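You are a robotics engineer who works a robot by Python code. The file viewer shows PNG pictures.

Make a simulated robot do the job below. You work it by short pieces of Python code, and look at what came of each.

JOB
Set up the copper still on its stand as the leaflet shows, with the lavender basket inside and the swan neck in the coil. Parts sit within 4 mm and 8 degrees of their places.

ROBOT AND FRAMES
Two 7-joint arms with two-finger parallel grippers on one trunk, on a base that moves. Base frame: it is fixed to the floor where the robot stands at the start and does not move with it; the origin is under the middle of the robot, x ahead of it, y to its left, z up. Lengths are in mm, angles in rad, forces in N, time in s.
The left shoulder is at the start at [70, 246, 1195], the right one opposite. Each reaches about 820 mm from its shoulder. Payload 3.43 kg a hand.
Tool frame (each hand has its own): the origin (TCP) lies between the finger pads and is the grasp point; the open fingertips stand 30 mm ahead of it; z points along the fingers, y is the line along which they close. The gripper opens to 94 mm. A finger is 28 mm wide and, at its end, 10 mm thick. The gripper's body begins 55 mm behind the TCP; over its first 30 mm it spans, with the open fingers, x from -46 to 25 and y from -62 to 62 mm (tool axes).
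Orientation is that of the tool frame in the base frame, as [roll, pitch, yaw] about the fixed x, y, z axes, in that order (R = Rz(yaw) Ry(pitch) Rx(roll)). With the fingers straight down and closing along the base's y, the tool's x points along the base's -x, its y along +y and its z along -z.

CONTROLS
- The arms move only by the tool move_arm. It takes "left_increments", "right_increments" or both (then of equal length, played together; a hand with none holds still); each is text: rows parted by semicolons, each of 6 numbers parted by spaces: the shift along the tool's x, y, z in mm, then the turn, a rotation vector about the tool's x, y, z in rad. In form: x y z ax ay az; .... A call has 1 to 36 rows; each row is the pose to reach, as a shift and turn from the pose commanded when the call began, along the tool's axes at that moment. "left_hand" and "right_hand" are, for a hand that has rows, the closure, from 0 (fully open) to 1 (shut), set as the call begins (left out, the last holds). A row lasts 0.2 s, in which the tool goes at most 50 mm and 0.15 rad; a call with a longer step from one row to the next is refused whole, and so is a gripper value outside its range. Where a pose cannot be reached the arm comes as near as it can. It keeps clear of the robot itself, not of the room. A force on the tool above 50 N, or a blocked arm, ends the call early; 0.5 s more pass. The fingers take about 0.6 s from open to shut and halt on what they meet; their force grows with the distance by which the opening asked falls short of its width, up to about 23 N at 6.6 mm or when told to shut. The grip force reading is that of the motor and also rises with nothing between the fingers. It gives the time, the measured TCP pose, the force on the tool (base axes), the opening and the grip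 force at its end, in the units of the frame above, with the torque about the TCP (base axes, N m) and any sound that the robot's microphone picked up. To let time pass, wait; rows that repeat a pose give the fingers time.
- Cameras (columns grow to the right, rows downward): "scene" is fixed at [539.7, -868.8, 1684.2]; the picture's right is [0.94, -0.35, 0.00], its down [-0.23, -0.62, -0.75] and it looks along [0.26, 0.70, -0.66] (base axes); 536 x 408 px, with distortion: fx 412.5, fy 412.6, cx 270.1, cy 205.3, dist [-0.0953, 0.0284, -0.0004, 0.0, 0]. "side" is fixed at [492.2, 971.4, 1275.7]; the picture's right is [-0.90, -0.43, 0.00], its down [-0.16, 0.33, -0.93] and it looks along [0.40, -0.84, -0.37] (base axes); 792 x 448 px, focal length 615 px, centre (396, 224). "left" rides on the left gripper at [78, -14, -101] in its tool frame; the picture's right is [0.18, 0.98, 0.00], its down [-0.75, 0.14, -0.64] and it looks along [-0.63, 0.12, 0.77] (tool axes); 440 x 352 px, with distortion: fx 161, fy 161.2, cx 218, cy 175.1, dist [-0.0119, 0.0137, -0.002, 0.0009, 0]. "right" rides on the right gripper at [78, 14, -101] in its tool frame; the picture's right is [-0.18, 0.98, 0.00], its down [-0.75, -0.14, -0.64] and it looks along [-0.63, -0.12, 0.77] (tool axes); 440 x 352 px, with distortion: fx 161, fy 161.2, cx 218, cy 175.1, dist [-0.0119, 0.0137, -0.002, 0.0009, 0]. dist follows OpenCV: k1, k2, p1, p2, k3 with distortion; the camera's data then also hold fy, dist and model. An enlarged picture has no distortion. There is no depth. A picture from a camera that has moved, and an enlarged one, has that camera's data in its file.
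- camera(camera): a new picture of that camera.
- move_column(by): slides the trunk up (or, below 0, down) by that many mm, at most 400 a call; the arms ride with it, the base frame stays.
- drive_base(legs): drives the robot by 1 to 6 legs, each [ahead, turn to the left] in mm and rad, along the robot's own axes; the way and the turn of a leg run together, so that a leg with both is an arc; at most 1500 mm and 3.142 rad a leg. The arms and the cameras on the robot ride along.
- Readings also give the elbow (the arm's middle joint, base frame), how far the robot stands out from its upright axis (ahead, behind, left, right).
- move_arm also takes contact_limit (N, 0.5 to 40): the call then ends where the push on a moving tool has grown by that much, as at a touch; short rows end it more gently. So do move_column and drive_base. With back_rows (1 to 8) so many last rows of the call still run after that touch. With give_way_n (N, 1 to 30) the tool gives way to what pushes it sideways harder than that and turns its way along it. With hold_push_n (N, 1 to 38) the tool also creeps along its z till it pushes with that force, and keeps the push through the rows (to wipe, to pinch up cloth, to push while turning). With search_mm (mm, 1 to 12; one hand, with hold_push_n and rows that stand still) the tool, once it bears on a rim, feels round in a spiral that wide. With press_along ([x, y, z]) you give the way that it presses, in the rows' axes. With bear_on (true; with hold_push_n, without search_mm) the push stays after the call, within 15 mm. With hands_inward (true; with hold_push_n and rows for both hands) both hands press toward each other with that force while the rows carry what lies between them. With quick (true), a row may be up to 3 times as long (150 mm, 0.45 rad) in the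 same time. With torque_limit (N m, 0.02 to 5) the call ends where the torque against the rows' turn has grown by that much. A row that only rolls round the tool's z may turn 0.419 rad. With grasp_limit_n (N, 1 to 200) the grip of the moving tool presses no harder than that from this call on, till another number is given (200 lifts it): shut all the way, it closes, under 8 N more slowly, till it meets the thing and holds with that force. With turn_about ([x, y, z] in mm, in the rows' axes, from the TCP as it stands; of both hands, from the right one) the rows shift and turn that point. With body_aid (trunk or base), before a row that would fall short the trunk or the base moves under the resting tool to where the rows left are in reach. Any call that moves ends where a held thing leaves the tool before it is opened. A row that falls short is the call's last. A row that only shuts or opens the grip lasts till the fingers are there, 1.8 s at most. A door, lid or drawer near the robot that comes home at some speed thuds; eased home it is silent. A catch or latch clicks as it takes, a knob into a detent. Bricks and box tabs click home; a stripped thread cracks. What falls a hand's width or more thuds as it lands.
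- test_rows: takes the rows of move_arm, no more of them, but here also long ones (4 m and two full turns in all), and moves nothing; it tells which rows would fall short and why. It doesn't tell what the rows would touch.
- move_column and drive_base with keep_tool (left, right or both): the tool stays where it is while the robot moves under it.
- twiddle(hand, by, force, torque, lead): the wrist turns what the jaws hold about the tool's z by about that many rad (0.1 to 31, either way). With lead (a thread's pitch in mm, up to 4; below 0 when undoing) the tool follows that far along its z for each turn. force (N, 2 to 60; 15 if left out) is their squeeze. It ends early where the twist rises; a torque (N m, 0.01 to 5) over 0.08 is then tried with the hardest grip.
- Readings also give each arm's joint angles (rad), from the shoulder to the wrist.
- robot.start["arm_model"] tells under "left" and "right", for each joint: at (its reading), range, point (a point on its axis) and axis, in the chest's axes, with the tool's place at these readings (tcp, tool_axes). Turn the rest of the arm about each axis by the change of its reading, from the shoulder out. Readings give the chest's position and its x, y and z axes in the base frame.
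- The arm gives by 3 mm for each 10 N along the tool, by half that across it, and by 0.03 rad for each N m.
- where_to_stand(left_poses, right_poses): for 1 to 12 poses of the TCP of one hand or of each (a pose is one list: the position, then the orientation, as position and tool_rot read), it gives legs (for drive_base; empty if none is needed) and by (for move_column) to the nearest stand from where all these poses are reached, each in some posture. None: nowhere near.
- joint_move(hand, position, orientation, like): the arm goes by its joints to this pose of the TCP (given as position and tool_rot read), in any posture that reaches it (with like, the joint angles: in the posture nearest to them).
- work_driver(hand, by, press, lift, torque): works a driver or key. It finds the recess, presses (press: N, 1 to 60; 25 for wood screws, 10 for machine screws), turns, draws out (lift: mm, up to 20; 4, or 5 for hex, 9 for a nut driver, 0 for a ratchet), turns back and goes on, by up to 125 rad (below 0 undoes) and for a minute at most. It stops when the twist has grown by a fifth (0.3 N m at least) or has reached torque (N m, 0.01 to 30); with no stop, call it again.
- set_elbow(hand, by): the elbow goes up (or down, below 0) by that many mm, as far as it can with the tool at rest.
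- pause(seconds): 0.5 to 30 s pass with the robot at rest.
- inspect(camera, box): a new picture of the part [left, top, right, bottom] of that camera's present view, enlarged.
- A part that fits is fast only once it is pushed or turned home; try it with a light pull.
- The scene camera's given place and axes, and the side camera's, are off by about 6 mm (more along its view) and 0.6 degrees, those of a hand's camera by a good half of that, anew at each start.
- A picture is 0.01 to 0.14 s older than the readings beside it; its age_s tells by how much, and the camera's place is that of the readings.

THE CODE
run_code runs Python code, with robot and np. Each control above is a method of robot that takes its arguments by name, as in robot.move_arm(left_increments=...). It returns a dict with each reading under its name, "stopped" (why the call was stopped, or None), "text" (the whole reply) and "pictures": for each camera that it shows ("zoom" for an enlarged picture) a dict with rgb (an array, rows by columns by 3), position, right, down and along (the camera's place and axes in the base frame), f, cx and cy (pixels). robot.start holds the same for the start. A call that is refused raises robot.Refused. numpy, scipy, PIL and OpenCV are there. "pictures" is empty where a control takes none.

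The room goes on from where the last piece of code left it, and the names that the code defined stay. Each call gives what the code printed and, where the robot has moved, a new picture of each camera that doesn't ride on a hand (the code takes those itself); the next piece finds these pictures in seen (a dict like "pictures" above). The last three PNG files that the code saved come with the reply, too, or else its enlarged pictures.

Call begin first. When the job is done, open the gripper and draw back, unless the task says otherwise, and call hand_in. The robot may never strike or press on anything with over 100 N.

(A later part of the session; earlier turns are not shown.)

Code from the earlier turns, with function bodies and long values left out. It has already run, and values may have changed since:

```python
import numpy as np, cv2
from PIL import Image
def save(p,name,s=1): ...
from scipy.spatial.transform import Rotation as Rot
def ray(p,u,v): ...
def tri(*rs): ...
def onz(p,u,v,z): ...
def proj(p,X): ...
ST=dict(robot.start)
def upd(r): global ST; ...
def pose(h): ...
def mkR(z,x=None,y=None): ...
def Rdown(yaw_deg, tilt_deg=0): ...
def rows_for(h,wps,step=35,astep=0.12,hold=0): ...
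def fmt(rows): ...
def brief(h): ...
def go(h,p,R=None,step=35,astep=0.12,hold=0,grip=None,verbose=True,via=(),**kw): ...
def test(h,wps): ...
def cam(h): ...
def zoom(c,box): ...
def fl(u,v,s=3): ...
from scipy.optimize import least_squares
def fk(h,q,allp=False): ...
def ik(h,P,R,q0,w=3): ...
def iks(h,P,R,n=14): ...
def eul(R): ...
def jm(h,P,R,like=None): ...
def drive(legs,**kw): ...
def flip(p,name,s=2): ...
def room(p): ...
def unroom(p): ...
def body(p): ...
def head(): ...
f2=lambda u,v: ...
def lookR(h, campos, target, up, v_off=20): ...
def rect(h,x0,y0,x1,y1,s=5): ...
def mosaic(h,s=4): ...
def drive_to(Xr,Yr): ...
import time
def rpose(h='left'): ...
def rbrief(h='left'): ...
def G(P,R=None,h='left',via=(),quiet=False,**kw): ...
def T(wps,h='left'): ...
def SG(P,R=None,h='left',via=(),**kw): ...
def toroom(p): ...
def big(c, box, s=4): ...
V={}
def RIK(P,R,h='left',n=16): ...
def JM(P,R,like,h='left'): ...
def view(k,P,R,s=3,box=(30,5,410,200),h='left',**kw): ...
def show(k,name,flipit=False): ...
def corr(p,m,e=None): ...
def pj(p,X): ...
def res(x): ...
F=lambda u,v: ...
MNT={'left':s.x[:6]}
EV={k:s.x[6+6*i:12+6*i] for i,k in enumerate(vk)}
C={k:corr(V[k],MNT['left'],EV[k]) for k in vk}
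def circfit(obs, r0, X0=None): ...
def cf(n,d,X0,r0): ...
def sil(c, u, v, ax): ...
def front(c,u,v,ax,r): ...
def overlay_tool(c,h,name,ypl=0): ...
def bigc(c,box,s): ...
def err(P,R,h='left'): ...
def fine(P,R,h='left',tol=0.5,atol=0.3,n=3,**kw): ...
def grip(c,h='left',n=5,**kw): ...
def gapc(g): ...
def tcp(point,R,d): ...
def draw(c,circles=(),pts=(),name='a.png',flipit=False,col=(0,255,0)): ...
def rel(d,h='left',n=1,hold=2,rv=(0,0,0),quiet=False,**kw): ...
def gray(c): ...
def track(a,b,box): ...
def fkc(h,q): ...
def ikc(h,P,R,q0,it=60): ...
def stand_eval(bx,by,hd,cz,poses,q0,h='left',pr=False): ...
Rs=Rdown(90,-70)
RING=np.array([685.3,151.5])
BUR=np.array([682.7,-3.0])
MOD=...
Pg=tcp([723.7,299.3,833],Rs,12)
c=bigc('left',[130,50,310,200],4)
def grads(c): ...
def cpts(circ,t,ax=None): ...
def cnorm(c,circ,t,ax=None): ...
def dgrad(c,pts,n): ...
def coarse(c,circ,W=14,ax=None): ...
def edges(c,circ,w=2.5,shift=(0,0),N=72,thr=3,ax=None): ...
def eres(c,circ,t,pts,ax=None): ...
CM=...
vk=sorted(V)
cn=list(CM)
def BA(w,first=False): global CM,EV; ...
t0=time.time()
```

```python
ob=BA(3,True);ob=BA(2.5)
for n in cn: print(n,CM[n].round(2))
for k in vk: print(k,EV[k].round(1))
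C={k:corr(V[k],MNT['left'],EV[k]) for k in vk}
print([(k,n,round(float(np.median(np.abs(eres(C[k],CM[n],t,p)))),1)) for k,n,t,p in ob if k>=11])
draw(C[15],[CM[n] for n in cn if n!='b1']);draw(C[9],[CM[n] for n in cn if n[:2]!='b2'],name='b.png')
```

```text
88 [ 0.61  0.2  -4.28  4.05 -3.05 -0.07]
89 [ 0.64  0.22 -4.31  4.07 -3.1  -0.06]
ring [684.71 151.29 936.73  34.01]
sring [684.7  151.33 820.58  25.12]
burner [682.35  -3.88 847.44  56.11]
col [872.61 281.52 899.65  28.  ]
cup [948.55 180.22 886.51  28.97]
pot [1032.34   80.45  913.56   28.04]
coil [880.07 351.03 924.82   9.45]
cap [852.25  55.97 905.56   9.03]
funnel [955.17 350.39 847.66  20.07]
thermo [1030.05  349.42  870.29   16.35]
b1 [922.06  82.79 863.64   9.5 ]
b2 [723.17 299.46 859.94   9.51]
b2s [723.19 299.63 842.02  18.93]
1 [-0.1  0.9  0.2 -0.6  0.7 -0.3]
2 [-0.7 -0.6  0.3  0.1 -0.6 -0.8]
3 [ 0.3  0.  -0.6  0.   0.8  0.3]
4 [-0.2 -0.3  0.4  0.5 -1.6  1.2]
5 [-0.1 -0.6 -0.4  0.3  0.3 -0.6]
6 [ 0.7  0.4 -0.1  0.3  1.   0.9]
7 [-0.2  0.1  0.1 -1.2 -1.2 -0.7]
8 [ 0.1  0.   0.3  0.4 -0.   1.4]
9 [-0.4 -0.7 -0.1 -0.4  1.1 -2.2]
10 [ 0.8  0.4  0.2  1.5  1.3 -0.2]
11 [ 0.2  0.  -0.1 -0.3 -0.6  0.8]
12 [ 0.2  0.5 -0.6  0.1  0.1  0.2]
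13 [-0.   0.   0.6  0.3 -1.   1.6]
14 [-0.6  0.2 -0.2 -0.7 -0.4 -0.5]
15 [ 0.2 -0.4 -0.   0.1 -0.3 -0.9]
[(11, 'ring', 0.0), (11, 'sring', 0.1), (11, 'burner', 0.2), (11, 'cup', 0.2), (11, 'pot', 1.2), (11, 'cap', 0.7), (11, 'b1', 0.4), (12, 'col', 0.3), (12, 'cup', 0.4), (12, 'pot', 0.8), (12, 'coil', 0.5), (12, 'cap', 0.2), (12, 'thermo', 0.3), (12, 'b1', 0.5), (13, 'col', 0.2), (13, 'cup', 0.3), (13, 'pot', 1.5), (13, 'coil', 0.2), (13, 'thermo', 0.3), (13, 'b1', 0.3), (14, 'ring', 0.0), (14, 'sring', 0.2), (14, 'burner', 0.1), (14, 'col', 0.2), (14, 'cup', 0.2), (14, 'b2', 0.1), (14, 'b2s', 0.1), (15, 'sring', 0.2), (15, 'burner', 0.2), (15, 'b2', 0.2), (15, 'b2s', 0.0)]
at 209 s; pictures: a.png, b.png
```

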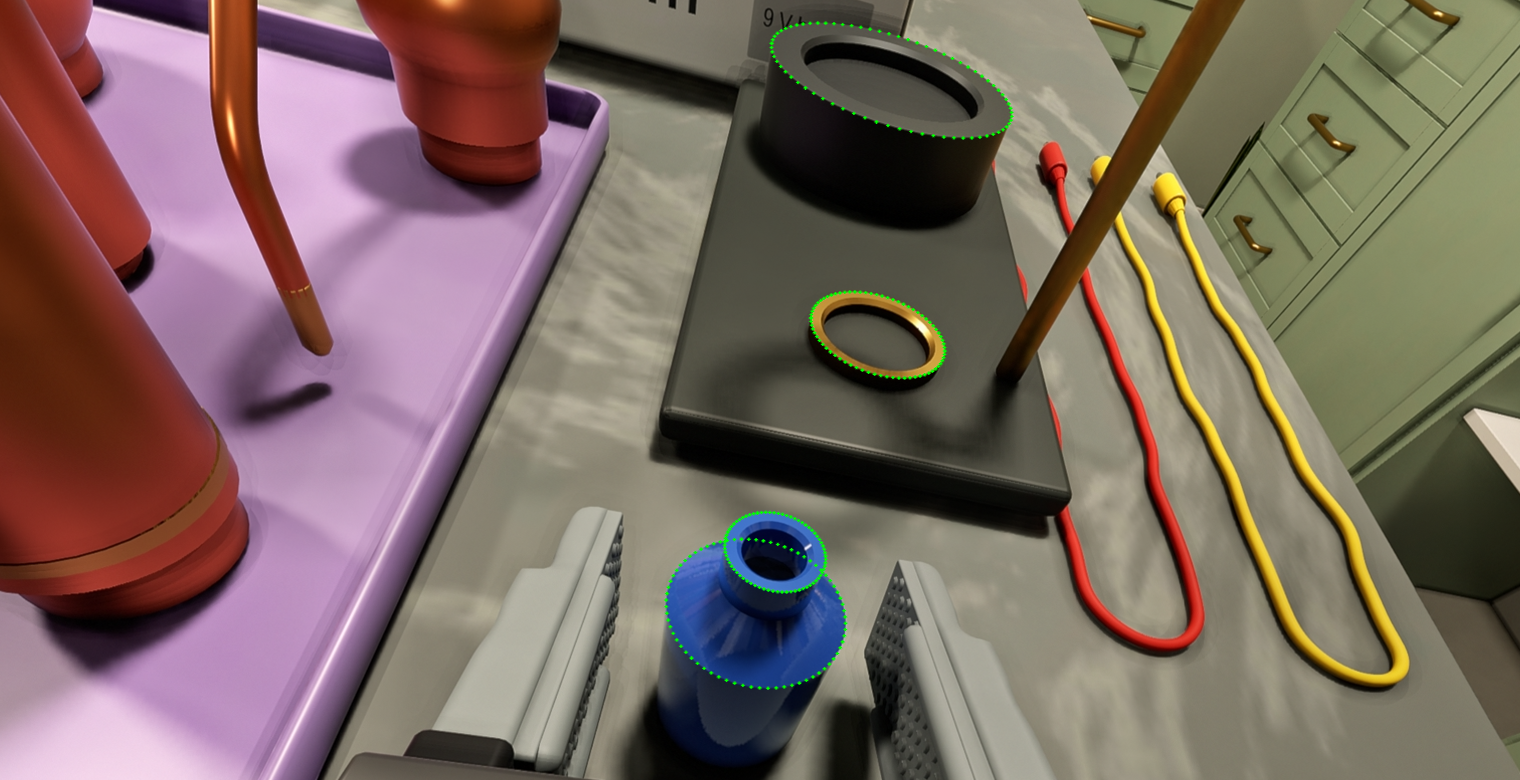

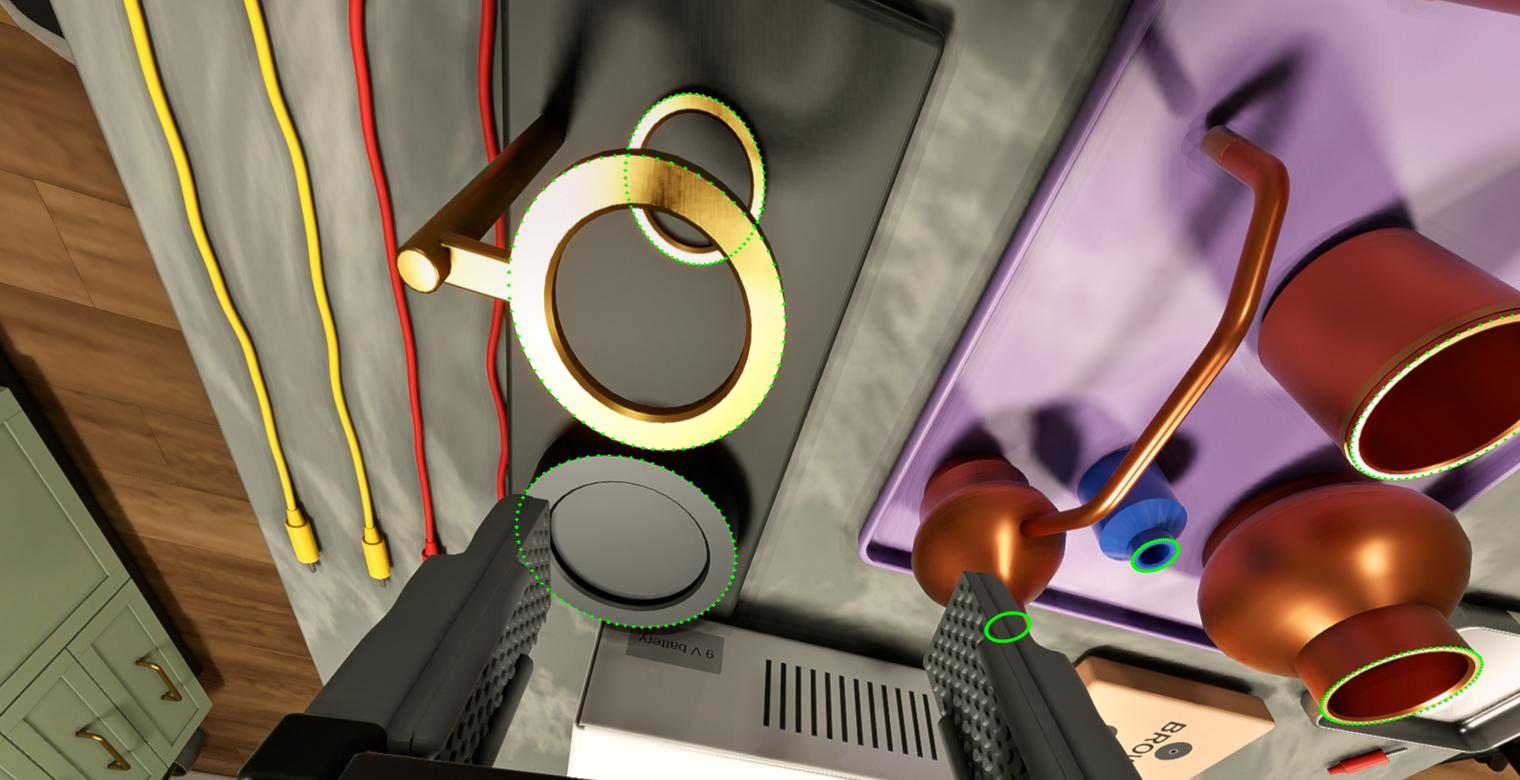

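```python
RING=np.array([684.7,151.3]);BUR=np.array([682.35,-3.8])
def rob(r,s=0.7): return np.sign(r)*np.sqrt(np.log1p((r/s)**2))*0.5
def locate(c,circs,W=10,pr=True):
    # refine the camera pose of picture c on fixed circles
    grads(c);e=np.zeros(6)
    for it,w in enumerate((3,3,2)):
        cc=corr(c,e);ob=[]
        for ci in circs:
            if (np.array(ci[:3])-cc['position'])@cc['along']<20: continue
            sh=coarse(cc,ci,W)[0] if it==0 else (0,0)
            t,p=edges(cc,ci,w,sh)
            if len(t)>=14: ob.append((ci,t,p))
        if not ob: print('no edges');return c
        def f(x,lin):
            q=corr(c,x);r=np.concatenate([eres(q,*o) for o in ob])
            return np.r_[r*0.15 if lin else rob(r),x/np.r_[[.8]*3,[2]*3]]
        if it==0: e=least_squares(f,e,args=(True,),loss='soft_l1',f_scale=0.3).x
        e=least_squares(f,e,args=(False,)).x
    q=corr(c,e)
    if pr: print('locate',e.round(1),[(len(o[1]),round(float(np.median(np.abs(eres(q,*o)))),2)) for o in ob])
    return q
def partfit(c,X,prof,W=12,sig=(3,3,3,0.03,0.03),ax0=(0,0),pr=True):
    # part with reference point X and circles prof=[(dz,r),...]; fits position and lean
    grads(c);x0=np.r_[X,ax0];x=x0.copy()
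    def circ(x,dz,r): return [*(x[:3]+Rot.from_rotvec([x[3],x[4],0]).apply([0,0,dz])),r]
    for it,w in enumerate((3,3,2)):
        ob=[]
        for dz,r in prof:
            ci=circ(x,dz,r);sh=coarse(c,ci,W,x[3:])[0] if it==0 else (0,0)
            t,p=edges(c,ci,w,sh,ax=x[3:]);ob.append((dz,r,t,p))
        def f(y,lin):
            r=np.concatenate([eres(c,circ(y,dz,rr),t,p,y[3:]) for dz,rr,t,p in ob])
            return np.r_[r*0.15 if lin else rob(r),(y-x0)/np.array(sig)]
        if it==0: x=least_squares(f,x,args=(True,),loss='soft_l1',f_scale=0.3,x_scale=[1,1,1,.01,.01]).x
        x=least_squares(f,x,args=(False,),x_scale=[1,1,1,.01,.01]).x
    if pr: print('part',x[:3].round(2),'lean deg',np.degrees(x[3:]).round(2),[(len(t),round(float(np.median(np.abs(eres(c,circ(x,dz,r),t,p,x[3:])))),2)) for dz,r,t,p in ob])
    return x
def pcirc(x,prof): 
    t=np.linspace(0,2*np.pi,60,endpoint=False)
    return np.vstack([cpts([*(x[:3]+Rot.from_rotvec([x[3],x[4],0]).apply([0,0,dz])),r],t,x[3:]) for dz,r in prof])
def draw2(c,circs=(),P3=None,name='a.png',flipit=False):
    im=draw(c,circs,name=None).copy()
    if P3 is not None:
        for p in pj(c,P3):
            if np.all(np.abs(p)<1e4): cv2.circle(im,(int(round(p[0]*8)),int(round(p[1]*8))),9,(255,0,255),-1,cv2.LINE_AA,3)
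    Image.fromarray(im[::-1,::-1] if flipit else im).save(name)
def tocam(c,x):
    Rc=np.stack([c['right'],c['down'],c['along']],1);return Rc.T@(x[:3]-c['position']),Rc.T@Rot.from_rotvec([x[3],x[4],0]).apply([0,0,1])
def fromcam(c,h):
    Rc=np.stack([c['right'],c['down'],c['along']],1);a=Rc@h[1];return np.r_[c['position']+Rc@h[0],-np.arcsin(a[1]),np.arcsin(a[0])]
BOT=[(0,9.5),(-18,19)]
grip(1.0,n=7,grasp_limit_n=18)
c=locate(bigc('left',[130,5,310,200],4),[CM['sring'],CM['burner']]);x=partfit(c,CM['b2'][:3],BOT,sig=(2,2,0.3,.01,.01));HB=tocam(c,x)
rel([0,0,32],n=4)
c=locate(bigc('left',[130,5,310,200],4),[CM['sring'],CM['burner']]);x0=fromcam(c,HB);print(x0.round(2));x=partfit(c,x0[:3],BOT,ax0=x0[3:],W=5)
draw2(c,[CM['sring'],CM['burner']],pcirc(x,BOT))
```

```text
left P[723.5 311.1 837.5] yaw 90.2 tilt -70.2 ylean 0.3 F[-0.6 -0.1  0.4] gap 36.8 gf 18.1 stop None
locate [ 0.  -0.4 -0.1 -0.  -0.1 -0.5] [(72, 0.23), (72, 0.24)]
part [722.78 299.45 860.02] lean deg [0.06 0.11] [(72, 0.23), (41, 0.23)]
asked [ 0  0 32] got [ 0.16 -1.13 32.1 ] left P[723.7 309.9 869.6] yaw 90.3 tilt -70.2 ylean 0.4 F[ 0.3 -0.5  0.3] gap 36.8 gf 18.9 stop None
locate [ 0.1 -1.   0.1 -0.  -1.2 -0.5] [(72, 0.24), (71, 0.24)]
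[723.83 299.75 891.66   0.     0.  ]
part [723.9  299.98 892.  ] lean deg [-0.01  0.26] [(72, 0.24), (41, 0.17)]
at 213 s; pictures: scene, side, a.png
```

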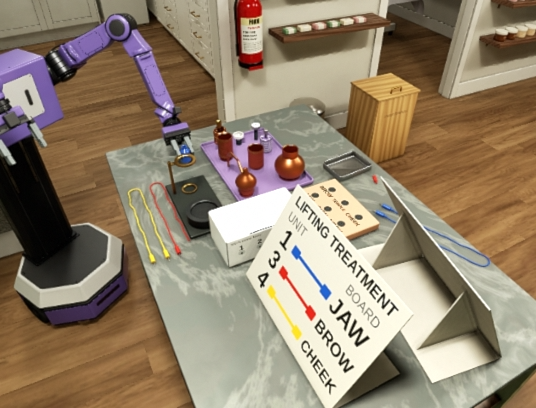

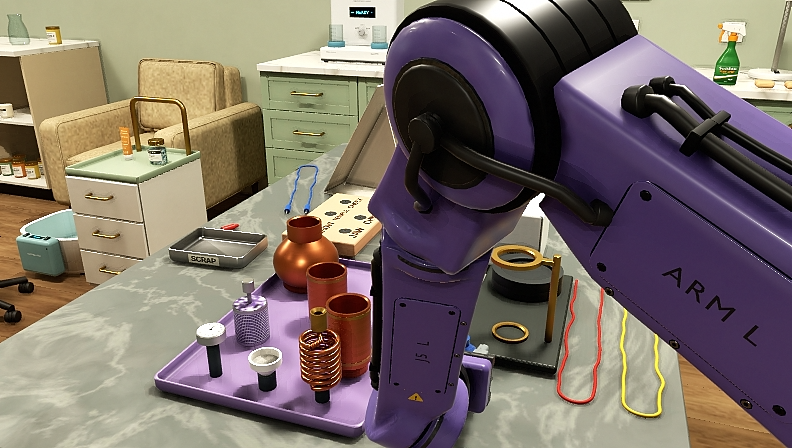

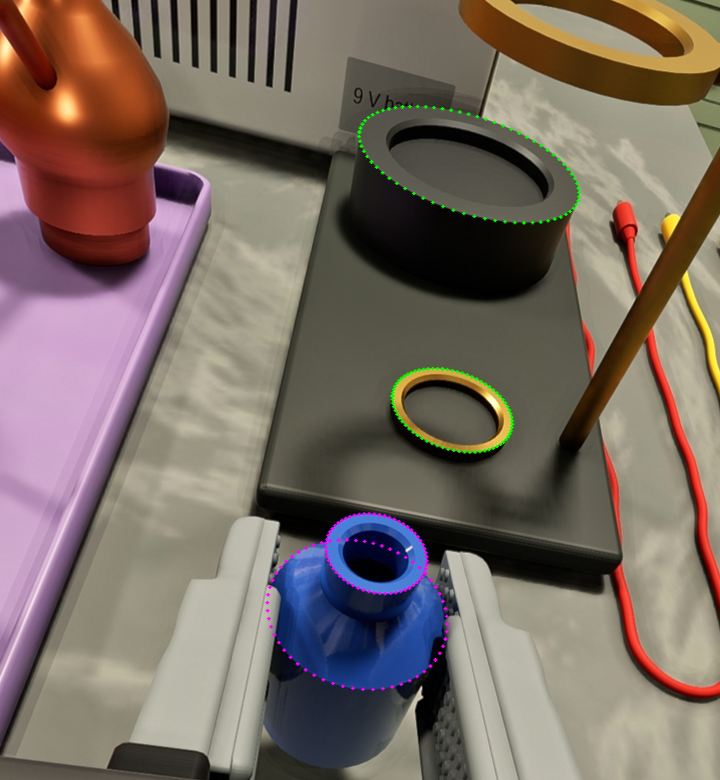

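```python
rel([RING[0]-x[0],205-x[1],886-x[2]],n=10)
c=locate(bigc('left',[130,5,310,200],4),[CM['sring'],CM['burner'],CM['ring']]);x0=fromcam(c,HB);x=partfit(c,x0[:3],BOT,ax0=x0[3:],W=5);print(x0.round(2))
rel([RING[0]-x[0],RING[1]-x[1],884-x[2]],n=12,contact_limit=4)
c=locate(bigc('left',[130,5,310,200],4),[CM['burner'],CM['ring']]);x0=fromcam(c,HB);x=partfit(c,x0[:3],BOT,ax0=x0[3:],W=5);print(x0.round(2))
draw2(c,[CM['sring'],CM['burner'],CM['ring']],pcirc(x,BOT))
cc=bigc('scene',[160,145,225,215],6);draw2(cc,[CM['sring'],CM['ring']],pcirc(x,BOT+[(-58,19)]),name='b.png')
```

```text
asked [-39.2  -94.98  -6.  ] got [-40.76 -94.44  -6.  ] left P[682.9 215.5 863.6] yaw 90.3 tilt -70.2 ylean 0.3 F[-0.1 -0.4 -1.4] gap 36.8 gf 18.1 stop None
locate [ 1.1  0.1 -1.6 -0.5 -0.7 -0.2] [(32, 0.26), (42, 0.23), (56, 0.23)]
part [682.64 204.09 885.82] lean deg [ 0.07 -0.02] [(72, 0.22), (42, 0.17)]
[682.66 204.1  885.88   0.     0.  ]
asked [  2.06 -52.79  -1.82] got [  1.38 -52.89  -0.8 ] left P[684.3 162.6 862.8] yaw 90.2 tilt -70.2 ylean 0.4 F[ 1.   0.4 -1.2] gap 36.8 gf 17.8 stop None
locate [ 0.2 -0.2  0.  -0.5 -0.1  1. ] [(36, 0.24), (59, 0.23)]
part [684.71 151.16 882.74] lean deg [0.1  0.15] [(72, 0.03), (43, 0.21)]
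[684.68 151.14 882.77   0.     0.  ]
at 218 s; pictures: scene, side, a.png, b.png
```

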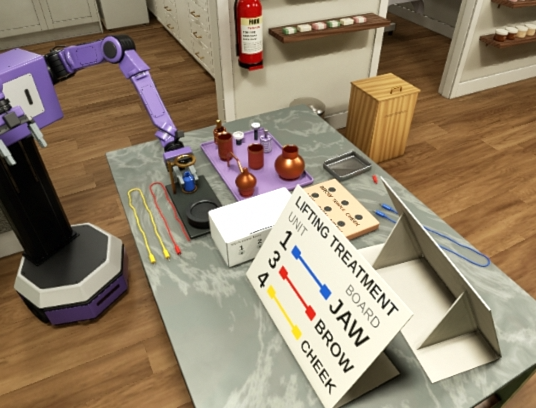

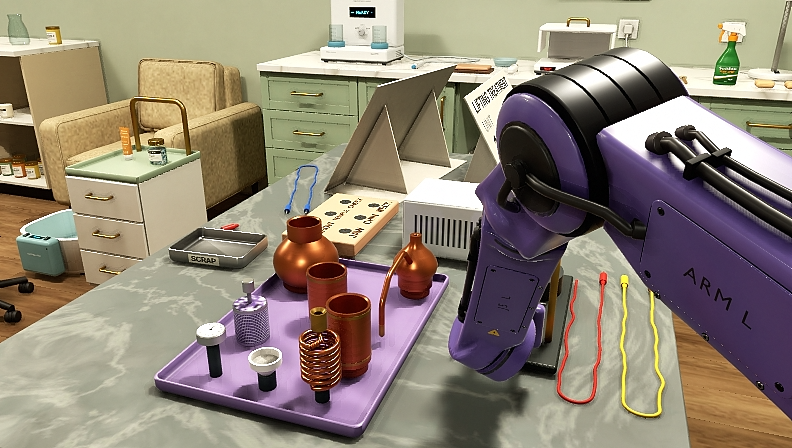

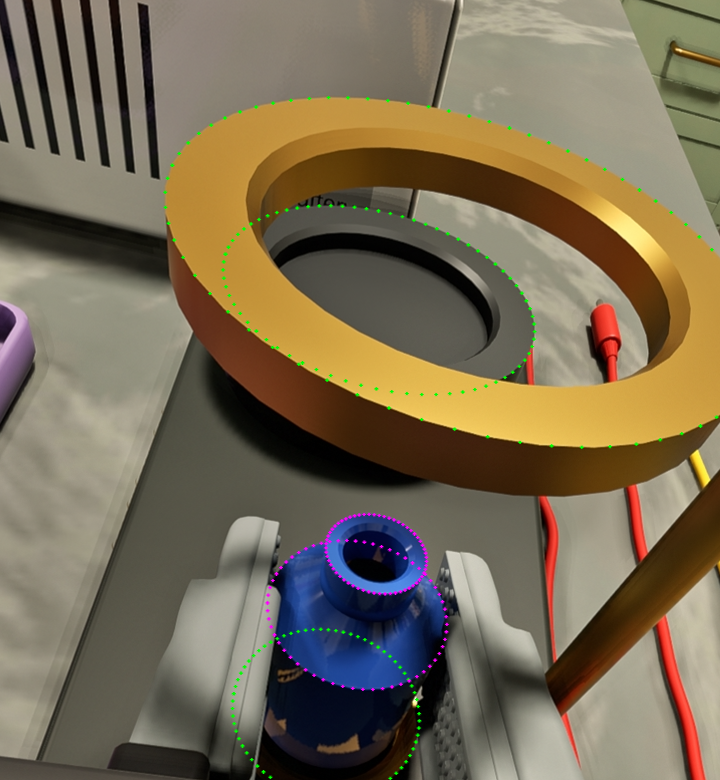

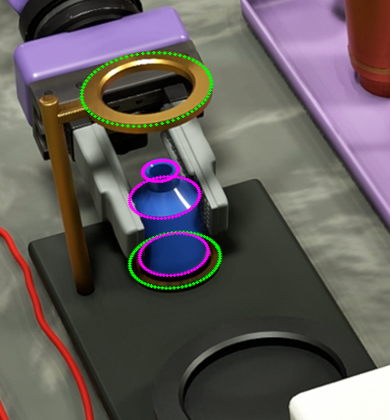

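```python
rel([0,0,-12],n=12,contact_limit=3)
c=locate(bigc('left',[130,5,310,200],4),[CM['burner'],CM['ring']]);x0=fromcam(c,HB);x=partfit(c,x0[:3],BOT,ax0=x0[3:],W=5);print(x0.round(2))
cc=bigc('scene',[160,145,225,215],6);save(cc,'b.png',2)
```

```text
asked [  0   0 -12] got [ 1.96 -2.06 -8.4 ] left P[686.2 160.6 854.4] yaw 90.3 tilt -70.2 ylean 0.3 F[-1.5  0.9  1.1] gap 36.8 gf 17.9 stop stopped in row 11 (left hand): the force on the tool changed by as much as was asked; the commanded pose now lies on the row's line, as far along as the tool got
locate [-0.1 -1.2  0.5 -0.3 -2.5 -0.2] [(27, 0.01), (53, 0.24)]
part [685.59 151.03 875.74] lean deg [-0.    0.06] [(71, 0.03), (41, 0.2)]
[685.57 151.   875.77   0.     0.  ]
at 221 s; pictures: scene, side, b.png
```

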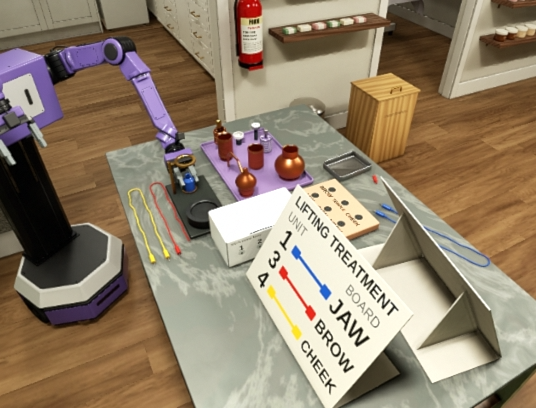

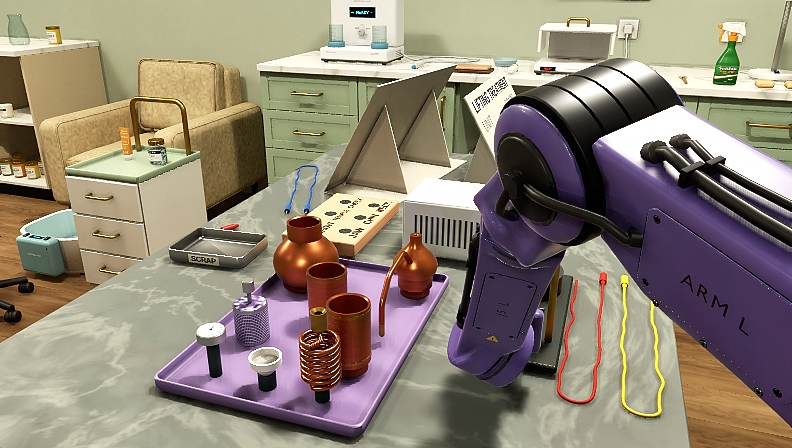

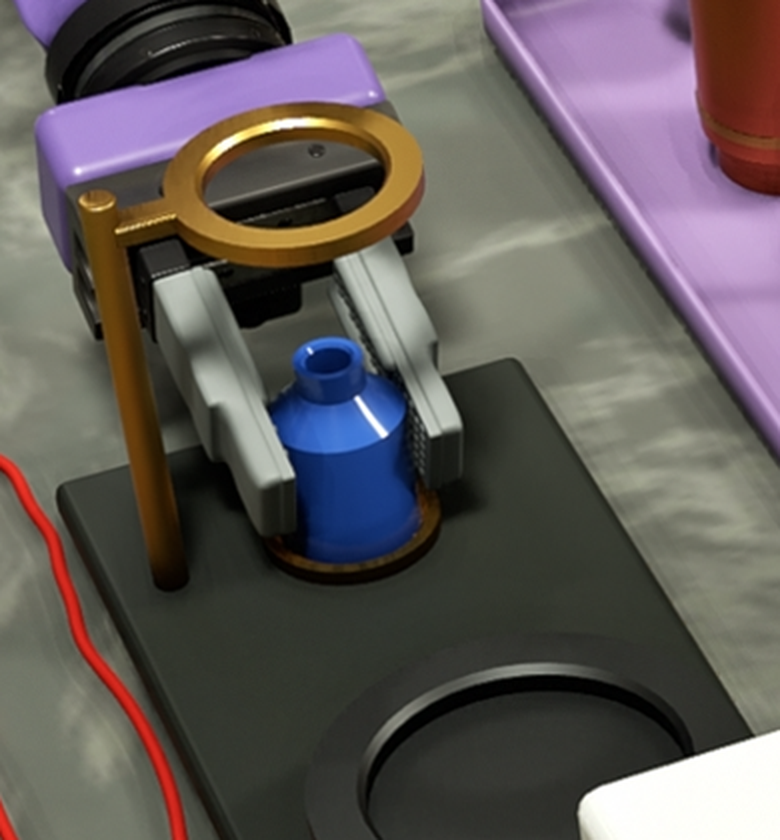

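```python
rel([-0.9,0.2,0.5],n=1)
rel([0,0,-4],n=8,contact_limit=4)
c=locate(bigc('left',[130,5,310,200],4),[CM['burner'],CM['ring']]);x0=fromcam(c,HB);x=partfit(c,x0[:3],BOT,ax0=x0[3:],W=5);print(x0.round(2))
print('base top',front(C[11],*F(948,579),np.array([632.6,152]),4.5),front(C[15],1008,383,np.array([632.6,152]),4.5),'sring bottom',front(C[11],*F(818,578),RING,25))
save(c,'a.png',0.6)
```

```text
asked [-0.9  0.2  0.5] got [-0.94  2.13  0.8 ] left P[685.3 162.7 855.2] yaw 90.4 tilt -70.2 ylean 0.3 F[-0.1 -0.5  0.8] gap 36.8 gf 18.6 stop None
asked [ 0  0 -4] got [-0.1   0.01  0.  ] left P[685.2 162.7 855.2] yaw 90.3 tilt -70.2 ylean 0.3 F[ 0.3 -0.   0.5] gap 36.8 gf 18.2 stop stopped in row 7 (left hand): the force on the tool changed by as much as was asked; the commanded pose now lies on the row's line, as far along as the tool got
locate [-0.1 -1.2  0.   1.2 -0.1 -0.5] [(27, 0.02), (54, 0.2)]
part [684.85 151.51 875.73] lean deg [ 0.02 -0.02] [(71, 0.03), (41, 0.07)]
[684.82 151.48 875.76  -0.     0.  ]
base top 815.6 815.6 sring bottom 816.8
at 223 s; pictures: scene, side, a.png
```

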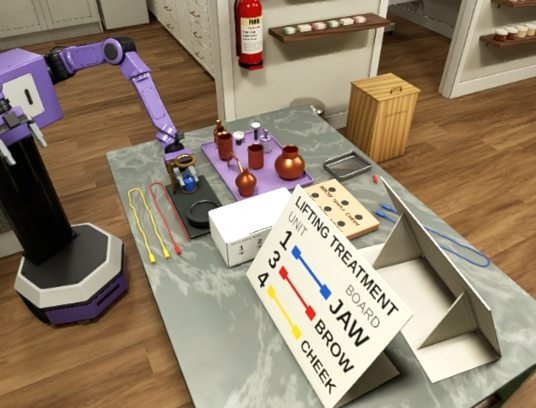

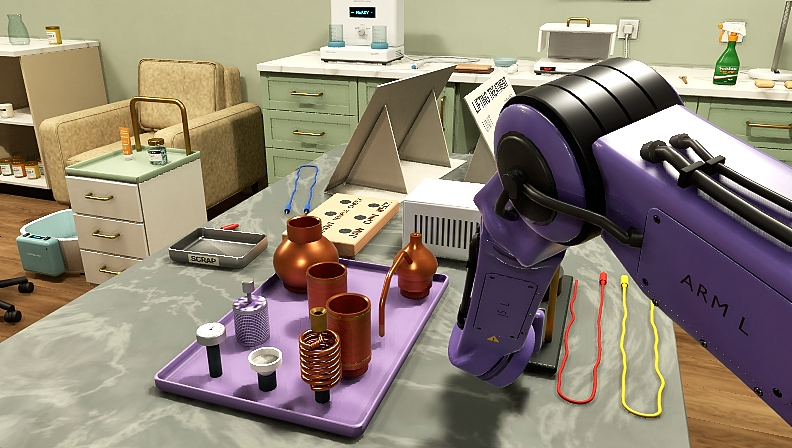

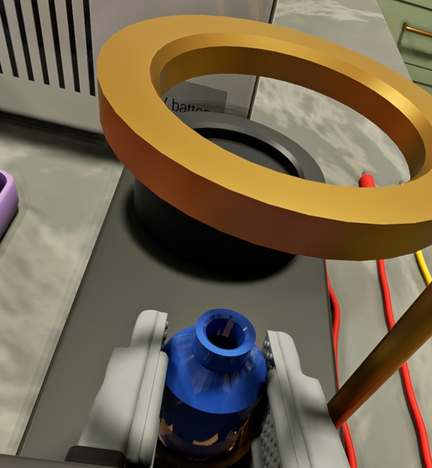

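```python
grip(gapc(48),n=5)
rel([0,60,8],n=8,contact_limit=4)
rel([0,60,30],n=4)
V[16]=big('left',[30,5,410,200],4);c=locate(corr(V[16],MNT['left']),[CM['burner'],CM['ring'],CM['cup'],CM['col']]);xb=partfit(c,[*RING,875.7],BOT,W=5);draw2(c,[CM['sring'],CM['ring']],pcirc(xb,BOT))
```

```text
left P[685.1 161.9 853.2] yaw 90.2 tilt -70.2 ylean 0.4 F[-0.1  0.4 -0.3] gap 47.8 gf 0.1 stop None
asked [ 0 60  8] got [ 0.46 60.32  8.8 ] left P[685.6 222.2 862. ] yaw 90.3 tilt -70.2 ylean 0.3 F[ 0.1 -0.1  0.9] gap 47.8 gf 0.0 stop None
asked [ 0 60 30] got [-1.1  60.72 30.  ] left P[684.5 282.9 892. ] yaw 90.3 tilt -70.2 ylean 0.3 F[0.8 0.7 0.3] gap 47.8 gf 0.0 stop None
locate [ 0.  -1.1  0.2  0.5 -0.2 -1.2] [(43, 0.23), (69, 0.24)]
part [684.89 152.76 876.56] lean deg [-0.49  0.05] [(72, 0.23), (53, 0.24)]
at 229 s; pictures: scene, side, a.png
```

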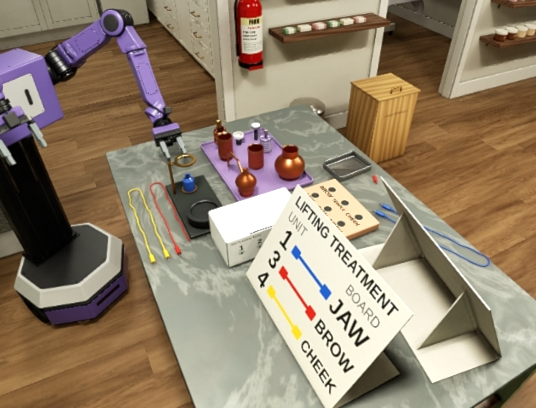

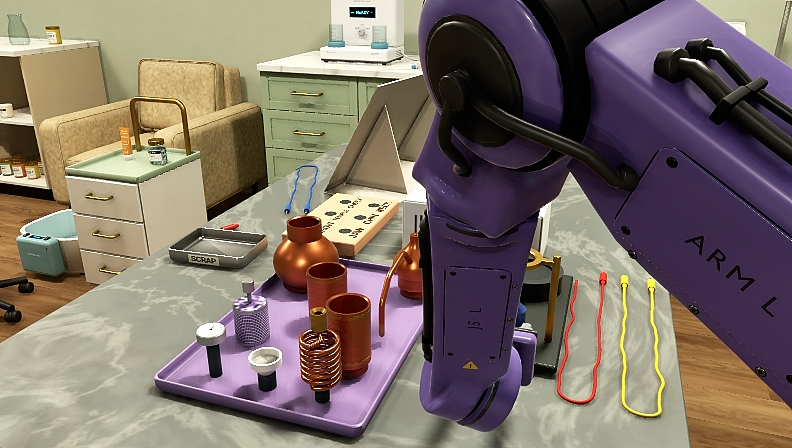

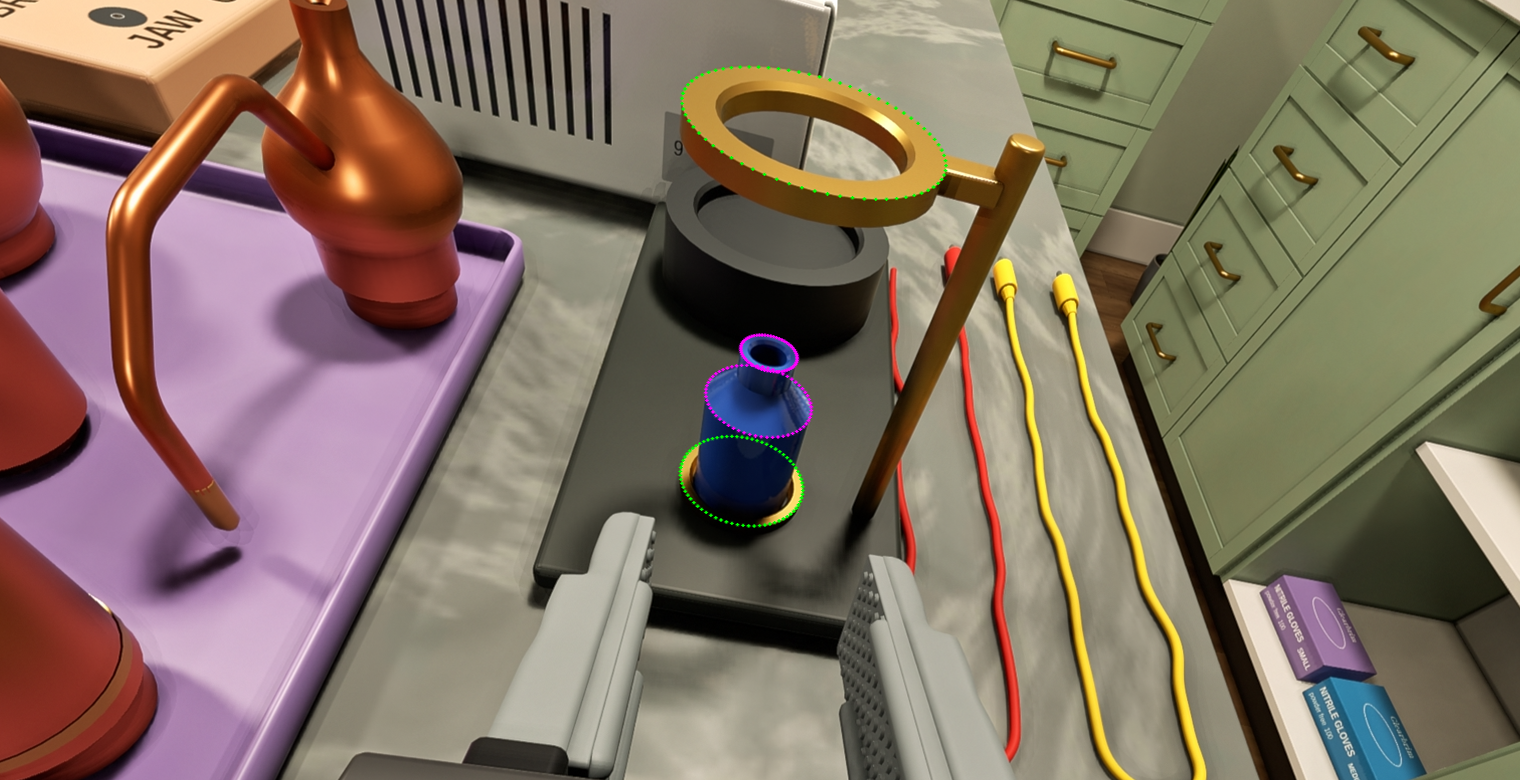

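```python
print('ring bottom',front(c,868,227,RING,34),front(c,780,208,RING,34))
Rf=Rdown(90,-77)
SG([955,450,890],Rf,via=[([700,450,920],Rs)],step=25,hold=2,grip=gapc(56))
V[17]=big('left',[30,5,410,200],4);c=locate(corr(V[17],MNT['left']),[CM['col'],CM['cup'],CM['coil'],CM['funnel']]);C[17]=c
draw2(c,[CM['col'],CM['cup'],CM['coil'],CM['funnel'],CM['thermo']])
print(ST['left_joint angles'],room(ST['left_elbow']))
```

```text
ring bottom 930.8 931.5
left P[956.5 450.4 890. ] yaw 89.8 tilt -77.0 ylean -0.3 F[-0.1  0.  -0.1] gap 55.8 gf 0.0 stop None
locate [ 0.2  0.5 -0.2  0.5 -1.5 -0.7] [(51, 0.28), (62, 0.27), (57, 0.48), (72, 0.01)]
[1.906, 0.946, -0.079, 0.93, 1.733, -1.438, 1.292] [ 694.   700.4 1130.6]
at 234 s; pictures: scene, side, a.png
```

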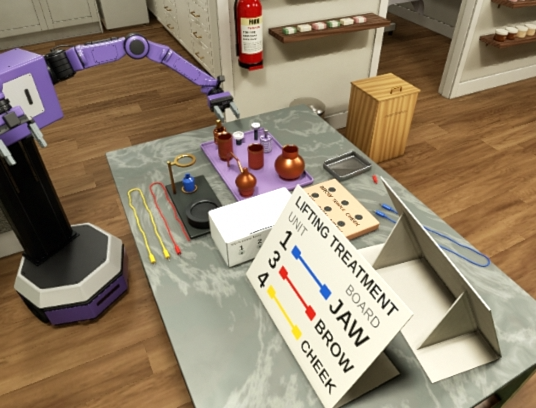

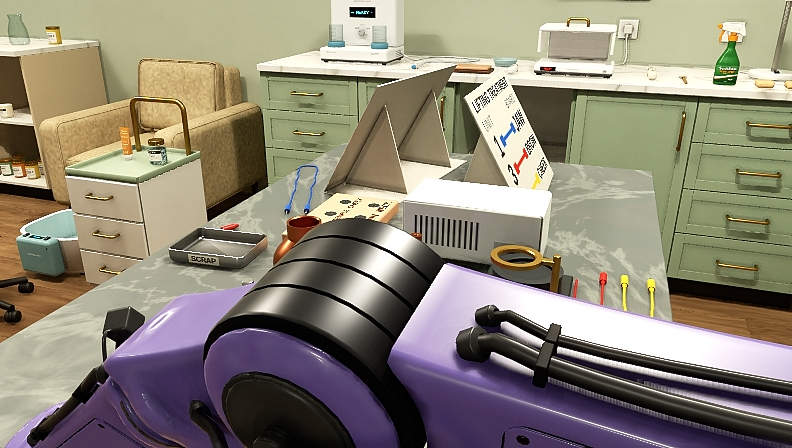

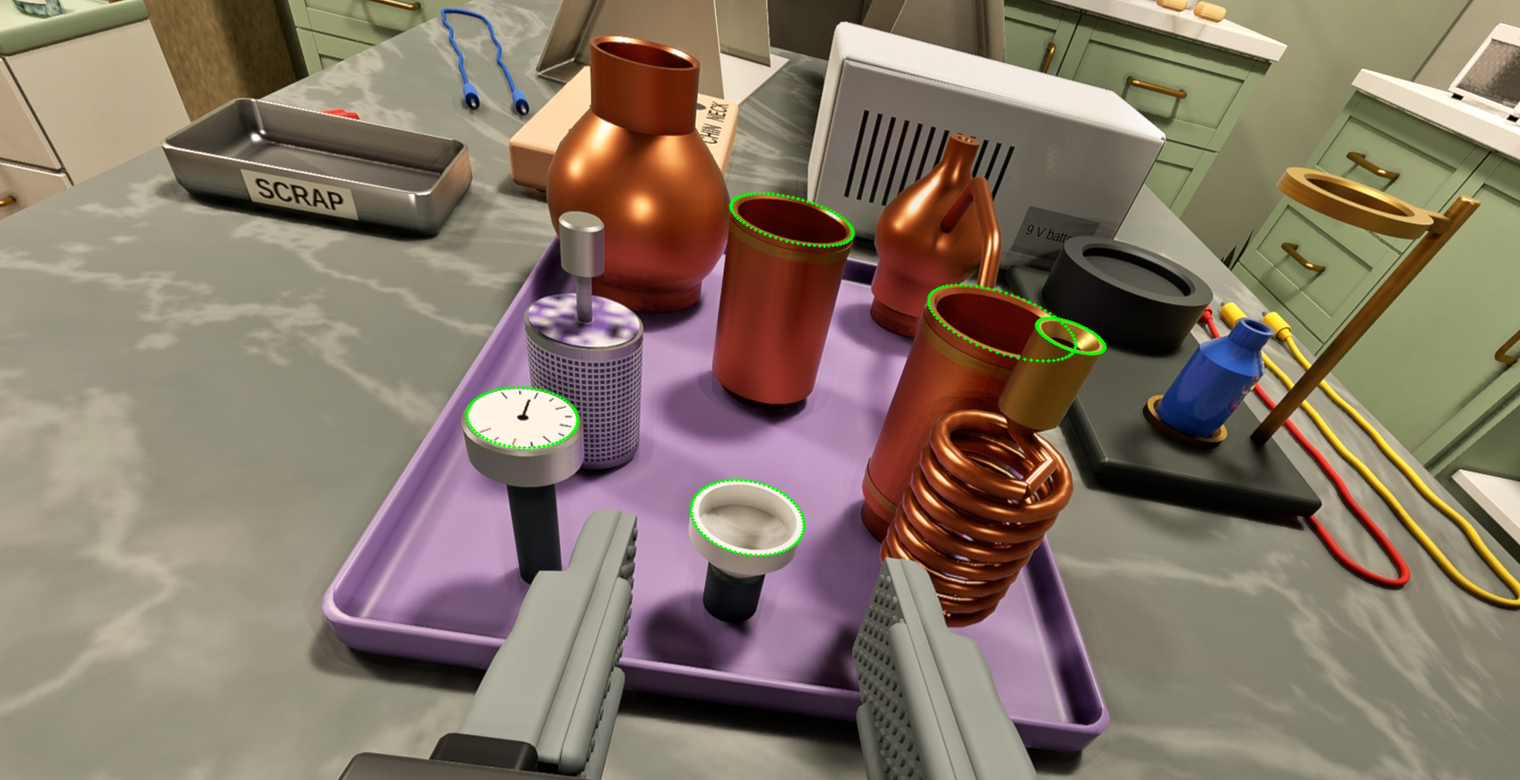

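```python
def truetool(c):
    # tool pose implied by the refined camera pose of a hand picture
    P,R=c['tool'];raw=c['raw'];Rc=np.stack([c['right'],c['down'],c['along']],1)
    dR=Rc@raw[1].T;return c['position']+dR@(P-raw[0]),dR@R
def bigc(cn_,box,s):
    q=corr(big(cn_,box,s),MNT[cn_]);q['raw']=(q['position'].copy(),np.stack([q['right'],q['down'],q['along']],1));return q
Pf=tcp([955.2,350.4,834.3],Rf,19)
G(Pf+[0,40,8],Rf,step=12,hold=2,grip=gapc(52))
c=locate(bigc('left',[130,5,310,200],4),[CM['col'],CM['cup'],CM['coil'],CM['funnel']]);Pt,Rt=truetool(c);print(Pt.round(1))
rel(Pf-Pt,n=12,contact_limit=4)
c=locate(bigc('left',[130,5,310,200],4),[CM['cup'],CM['funnel']]);Pt,Rt=truetool(c);print(Pt.round(1),Pf.round(1));draw2(c,[CM['cup'],CM['funnel']])
```

```text
left P[955.  408.8 848.1] yaw 89.9 tilt -77.1 ylean -0.3 F[ 0.3  0.9 -0.3] gap 51.6 gf 0.1 stop None
locate [-0.1 -0.6 -0.1  0.7 -1.1 -0.7] [(35, 0.13), (65, 0.24), (72, 0.03)]
[955.3 408.4 848.6]
asked [ -0.09 -39.49 -10.  ] got [  2.   -39.26 -11.  ] left P[957.  369.6 837.1] yaw 90.0 tilt -76.9 ylean -0.3 F[0.2 0.2 0.3] gap 51.6 gf 0.0 stop None
locate [-1.  -0.6  0.1  0.3 -0.9 -0.8] [(69, 0.24), (72, 0.01)]
[958.2 369.  837.2] [955.2 368.9 838.6]
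at 238 s; pictures: scene, side, a.png
```

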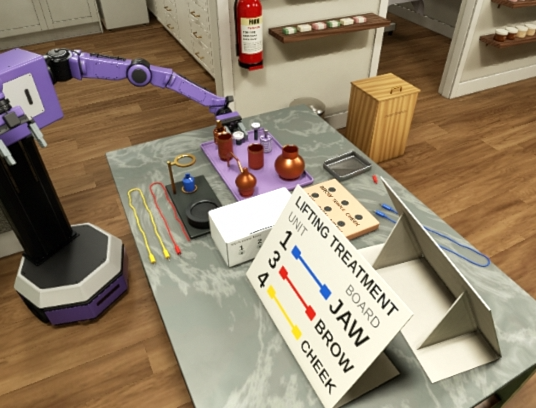

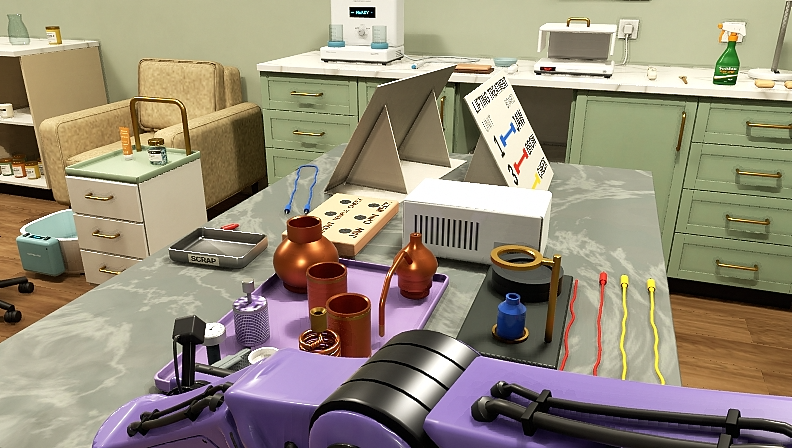

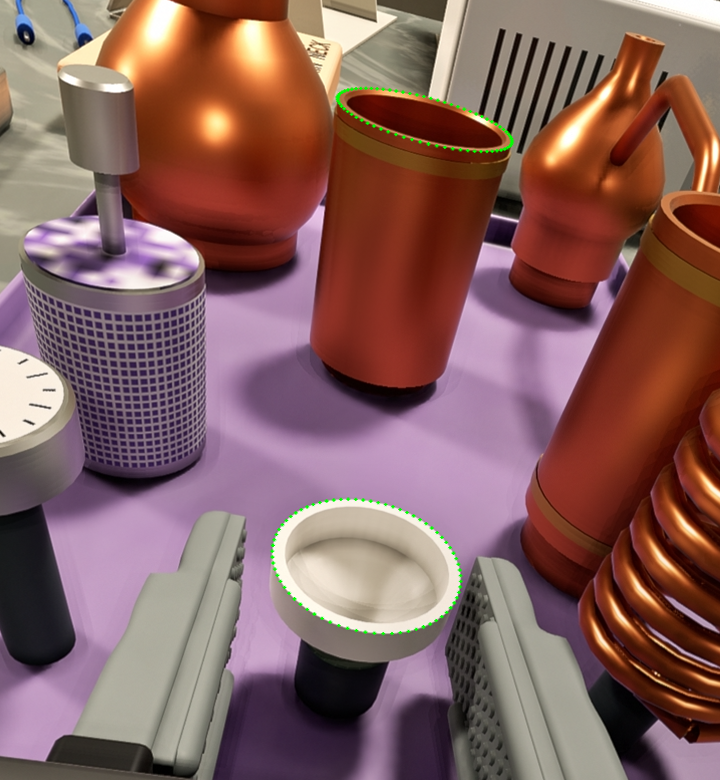

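```python
for i in range(3):
    if np.linalg.norm(Pf-Pt)<0.7: break
    rel(Pf-Pt,n=2,hold=3)
    c=locate(bigc('left',[130,5,310,200],4),[CM['cup'],CM['funnel']]);Pt,Rt=truetool(c);print(Pt.round(1),Pf.round(1))
FUN=[(0,20)]
grip(1.0,n=7,grasp_limit_n=12)
c=locate(bigc('left',[130,5,310,200],4),[CM['cup'],CM['col'],CM['cap']]);x=partfit(c,CM['funnel'][:3],FUN,W=6,sig=(2,2,.5,.03,.03));HF=tocam(c,x);draw2(c,[CM['cup']],pcirc(x,FUN))
```

```text
asked [-2.95 -0.14  1.33] got [-4.3   0.24  2.8 ] left P[952.7 369.8 839.9] yaw 89.8 tilt -76.9 ylean -0.3 F[-0.8 -0.5 -0.1] gap 51.6 gf 0.1 stop None
locate [-0.3  0.5 -0.9  1.  -0.9 -1.1] [(69, 0.2), (72, 0.02)]
[953.1 370.6 840.3] [955.2 368.9 838.6]
asked [ 2.06 -1.73 -1.76] got [ 1.02 -3.86 -2.8 ] left P[953.7 366.  837.1] yaw 89.8 tilt -76.9 ylean -0.3 F[0.  0.1 0.8] gap 51.6 gf 0.1 stop None
locate [-0.6  0.5  0.5 -0.8  0.1  0.6] [(69, 0.28), (72, 0.03)]
[954.1 366.2 836.3] [955.2 368.9 838.6]
asked [1.1  2.69 2.32] got [0.71 2.43 1.8 ] left P[954.4 368.4 838.9] yaw 89.7 tilt -76.9 ylean -0.3 F[-0.2  0.4  0. ] gap 51.6 gf 0.1 stop None
locate [-1.3 -0.9  0.7 -0.4 -0.7 -0. ] [(69, 0.25), (72, 0.01)]
[955.8 367.4 838.6] [955.2 368.9 838.6]
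left P[954.1 368.7 840.9] yaw 89.9 tilt -76.7 ylean 0.1 F[0.1 0.5 0.1] gap 37.7 gf 10.9 stop None
locate [-0.3 -0.6 -0.2  0.3 -1.3  0.3] [(68, 0.23), (24, 0.2), (51, 0.34)]
part [955.08 349.98 848.17] lean deg [-0.53 -0.07] [(71, 0.24)]
at 244 s; pictures: scene, side, a.png
```

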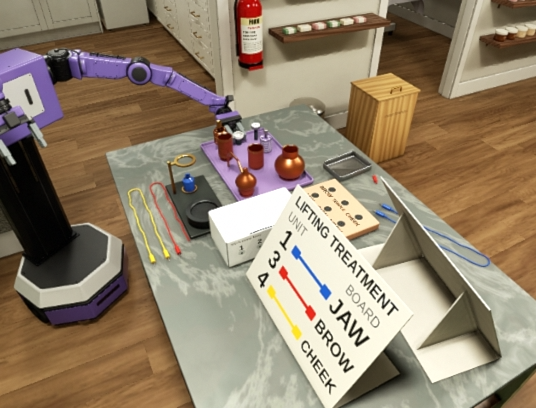

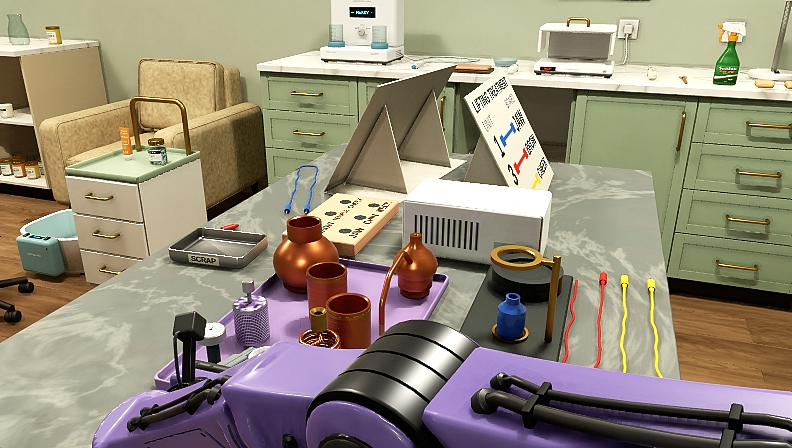

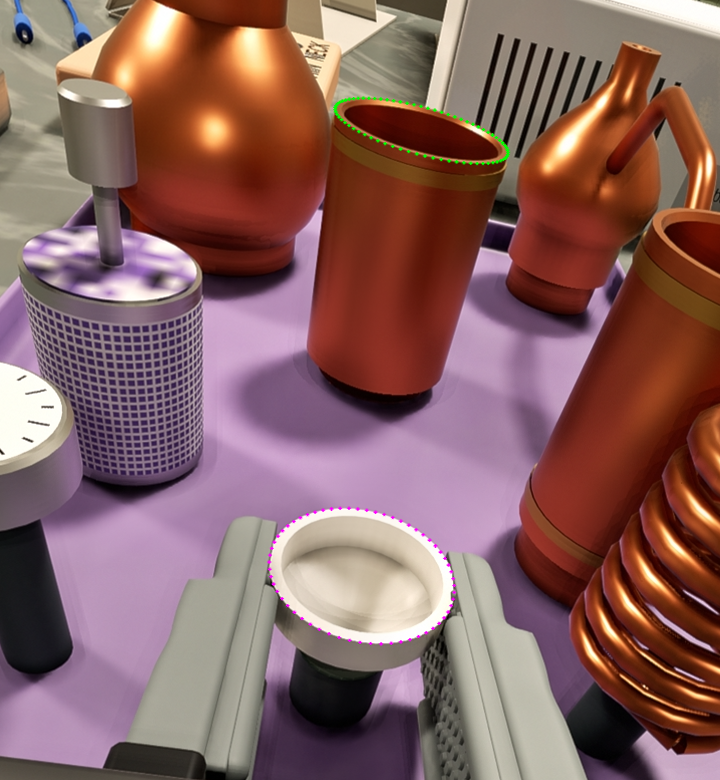

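```python
rel([0,0,40],n=10,contact_limit=4)
P,R=rpose();SG([955,450,900],Rf,step=20)
SG([700,330,905],Rf,via=[([720,450,905],Rf)],step=25,hold=2)
c=locate(bigc('left',[130,5,310,205],4),[CM['burner'],CM['ring'],[*RING,875.7,9.5]]);x0=fromcam(c,HF);x=partfit(c,x0[:3],FUN,ax0=x0[3:],W=6);print(x0.round(2));draw2(c,[CM['ring']],pcirc(x,FUN+[(-44,5)]))
cc=bigc('scene',[150,100,230,170],6);draw2(cc,[CM['ring']],pcirc(x,FUN+[(-44,5)]),name='b.png')
print(rbrief('right'),ST['right_joint angles'])
```

```text
asked [ 0  0 40] got [ 0.09  0.69 35.9 ] left P[954.2 369.4 876.8] yaw 90.0 tilt -76.7 ylean 0.1 F[-0.4 -0.8 -0.8] gap 37.7 gf 11.5 stop None
left P[954.9 449.7 900.2] yaw 90.1 tilt -77.4 ylean -0.2 F[-0.7 -0.6  0. ] gap 37.7 gf 11.4 stop None
left P[700.1 329.2 908.2] yaw 90.1 tilt -77.1 ylean 0.2 F[ 0.1 -0.6 -0.2] gap 37.7 gf 11.2 stop None
locate [-0.6  0.2 -1.3  0.  -0.5 -1.6] [(66, 0.24), (70, 0.2), (72, 0.41)]
part [699.89 310.57 916.88] lean deg [-0.81 -0.02] [(69, 0.18)]
[ 6.9984e+02  3.1018e+02  9.1650e+02 -2.0000e-02  0.0000e+00]
right P[ 246.3  253.  1064.2] yaw -59.8 tilt 24.8 ylean -0.0 F[ 0.5  0.3 -1.1] gap 93.7 gf 0.2 stop None [2.199, 0.904, 1.438, 2.327, 1.101, 1.819, -2.299]
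at 251 s; pictures: scene, side, a.png, b.png
```

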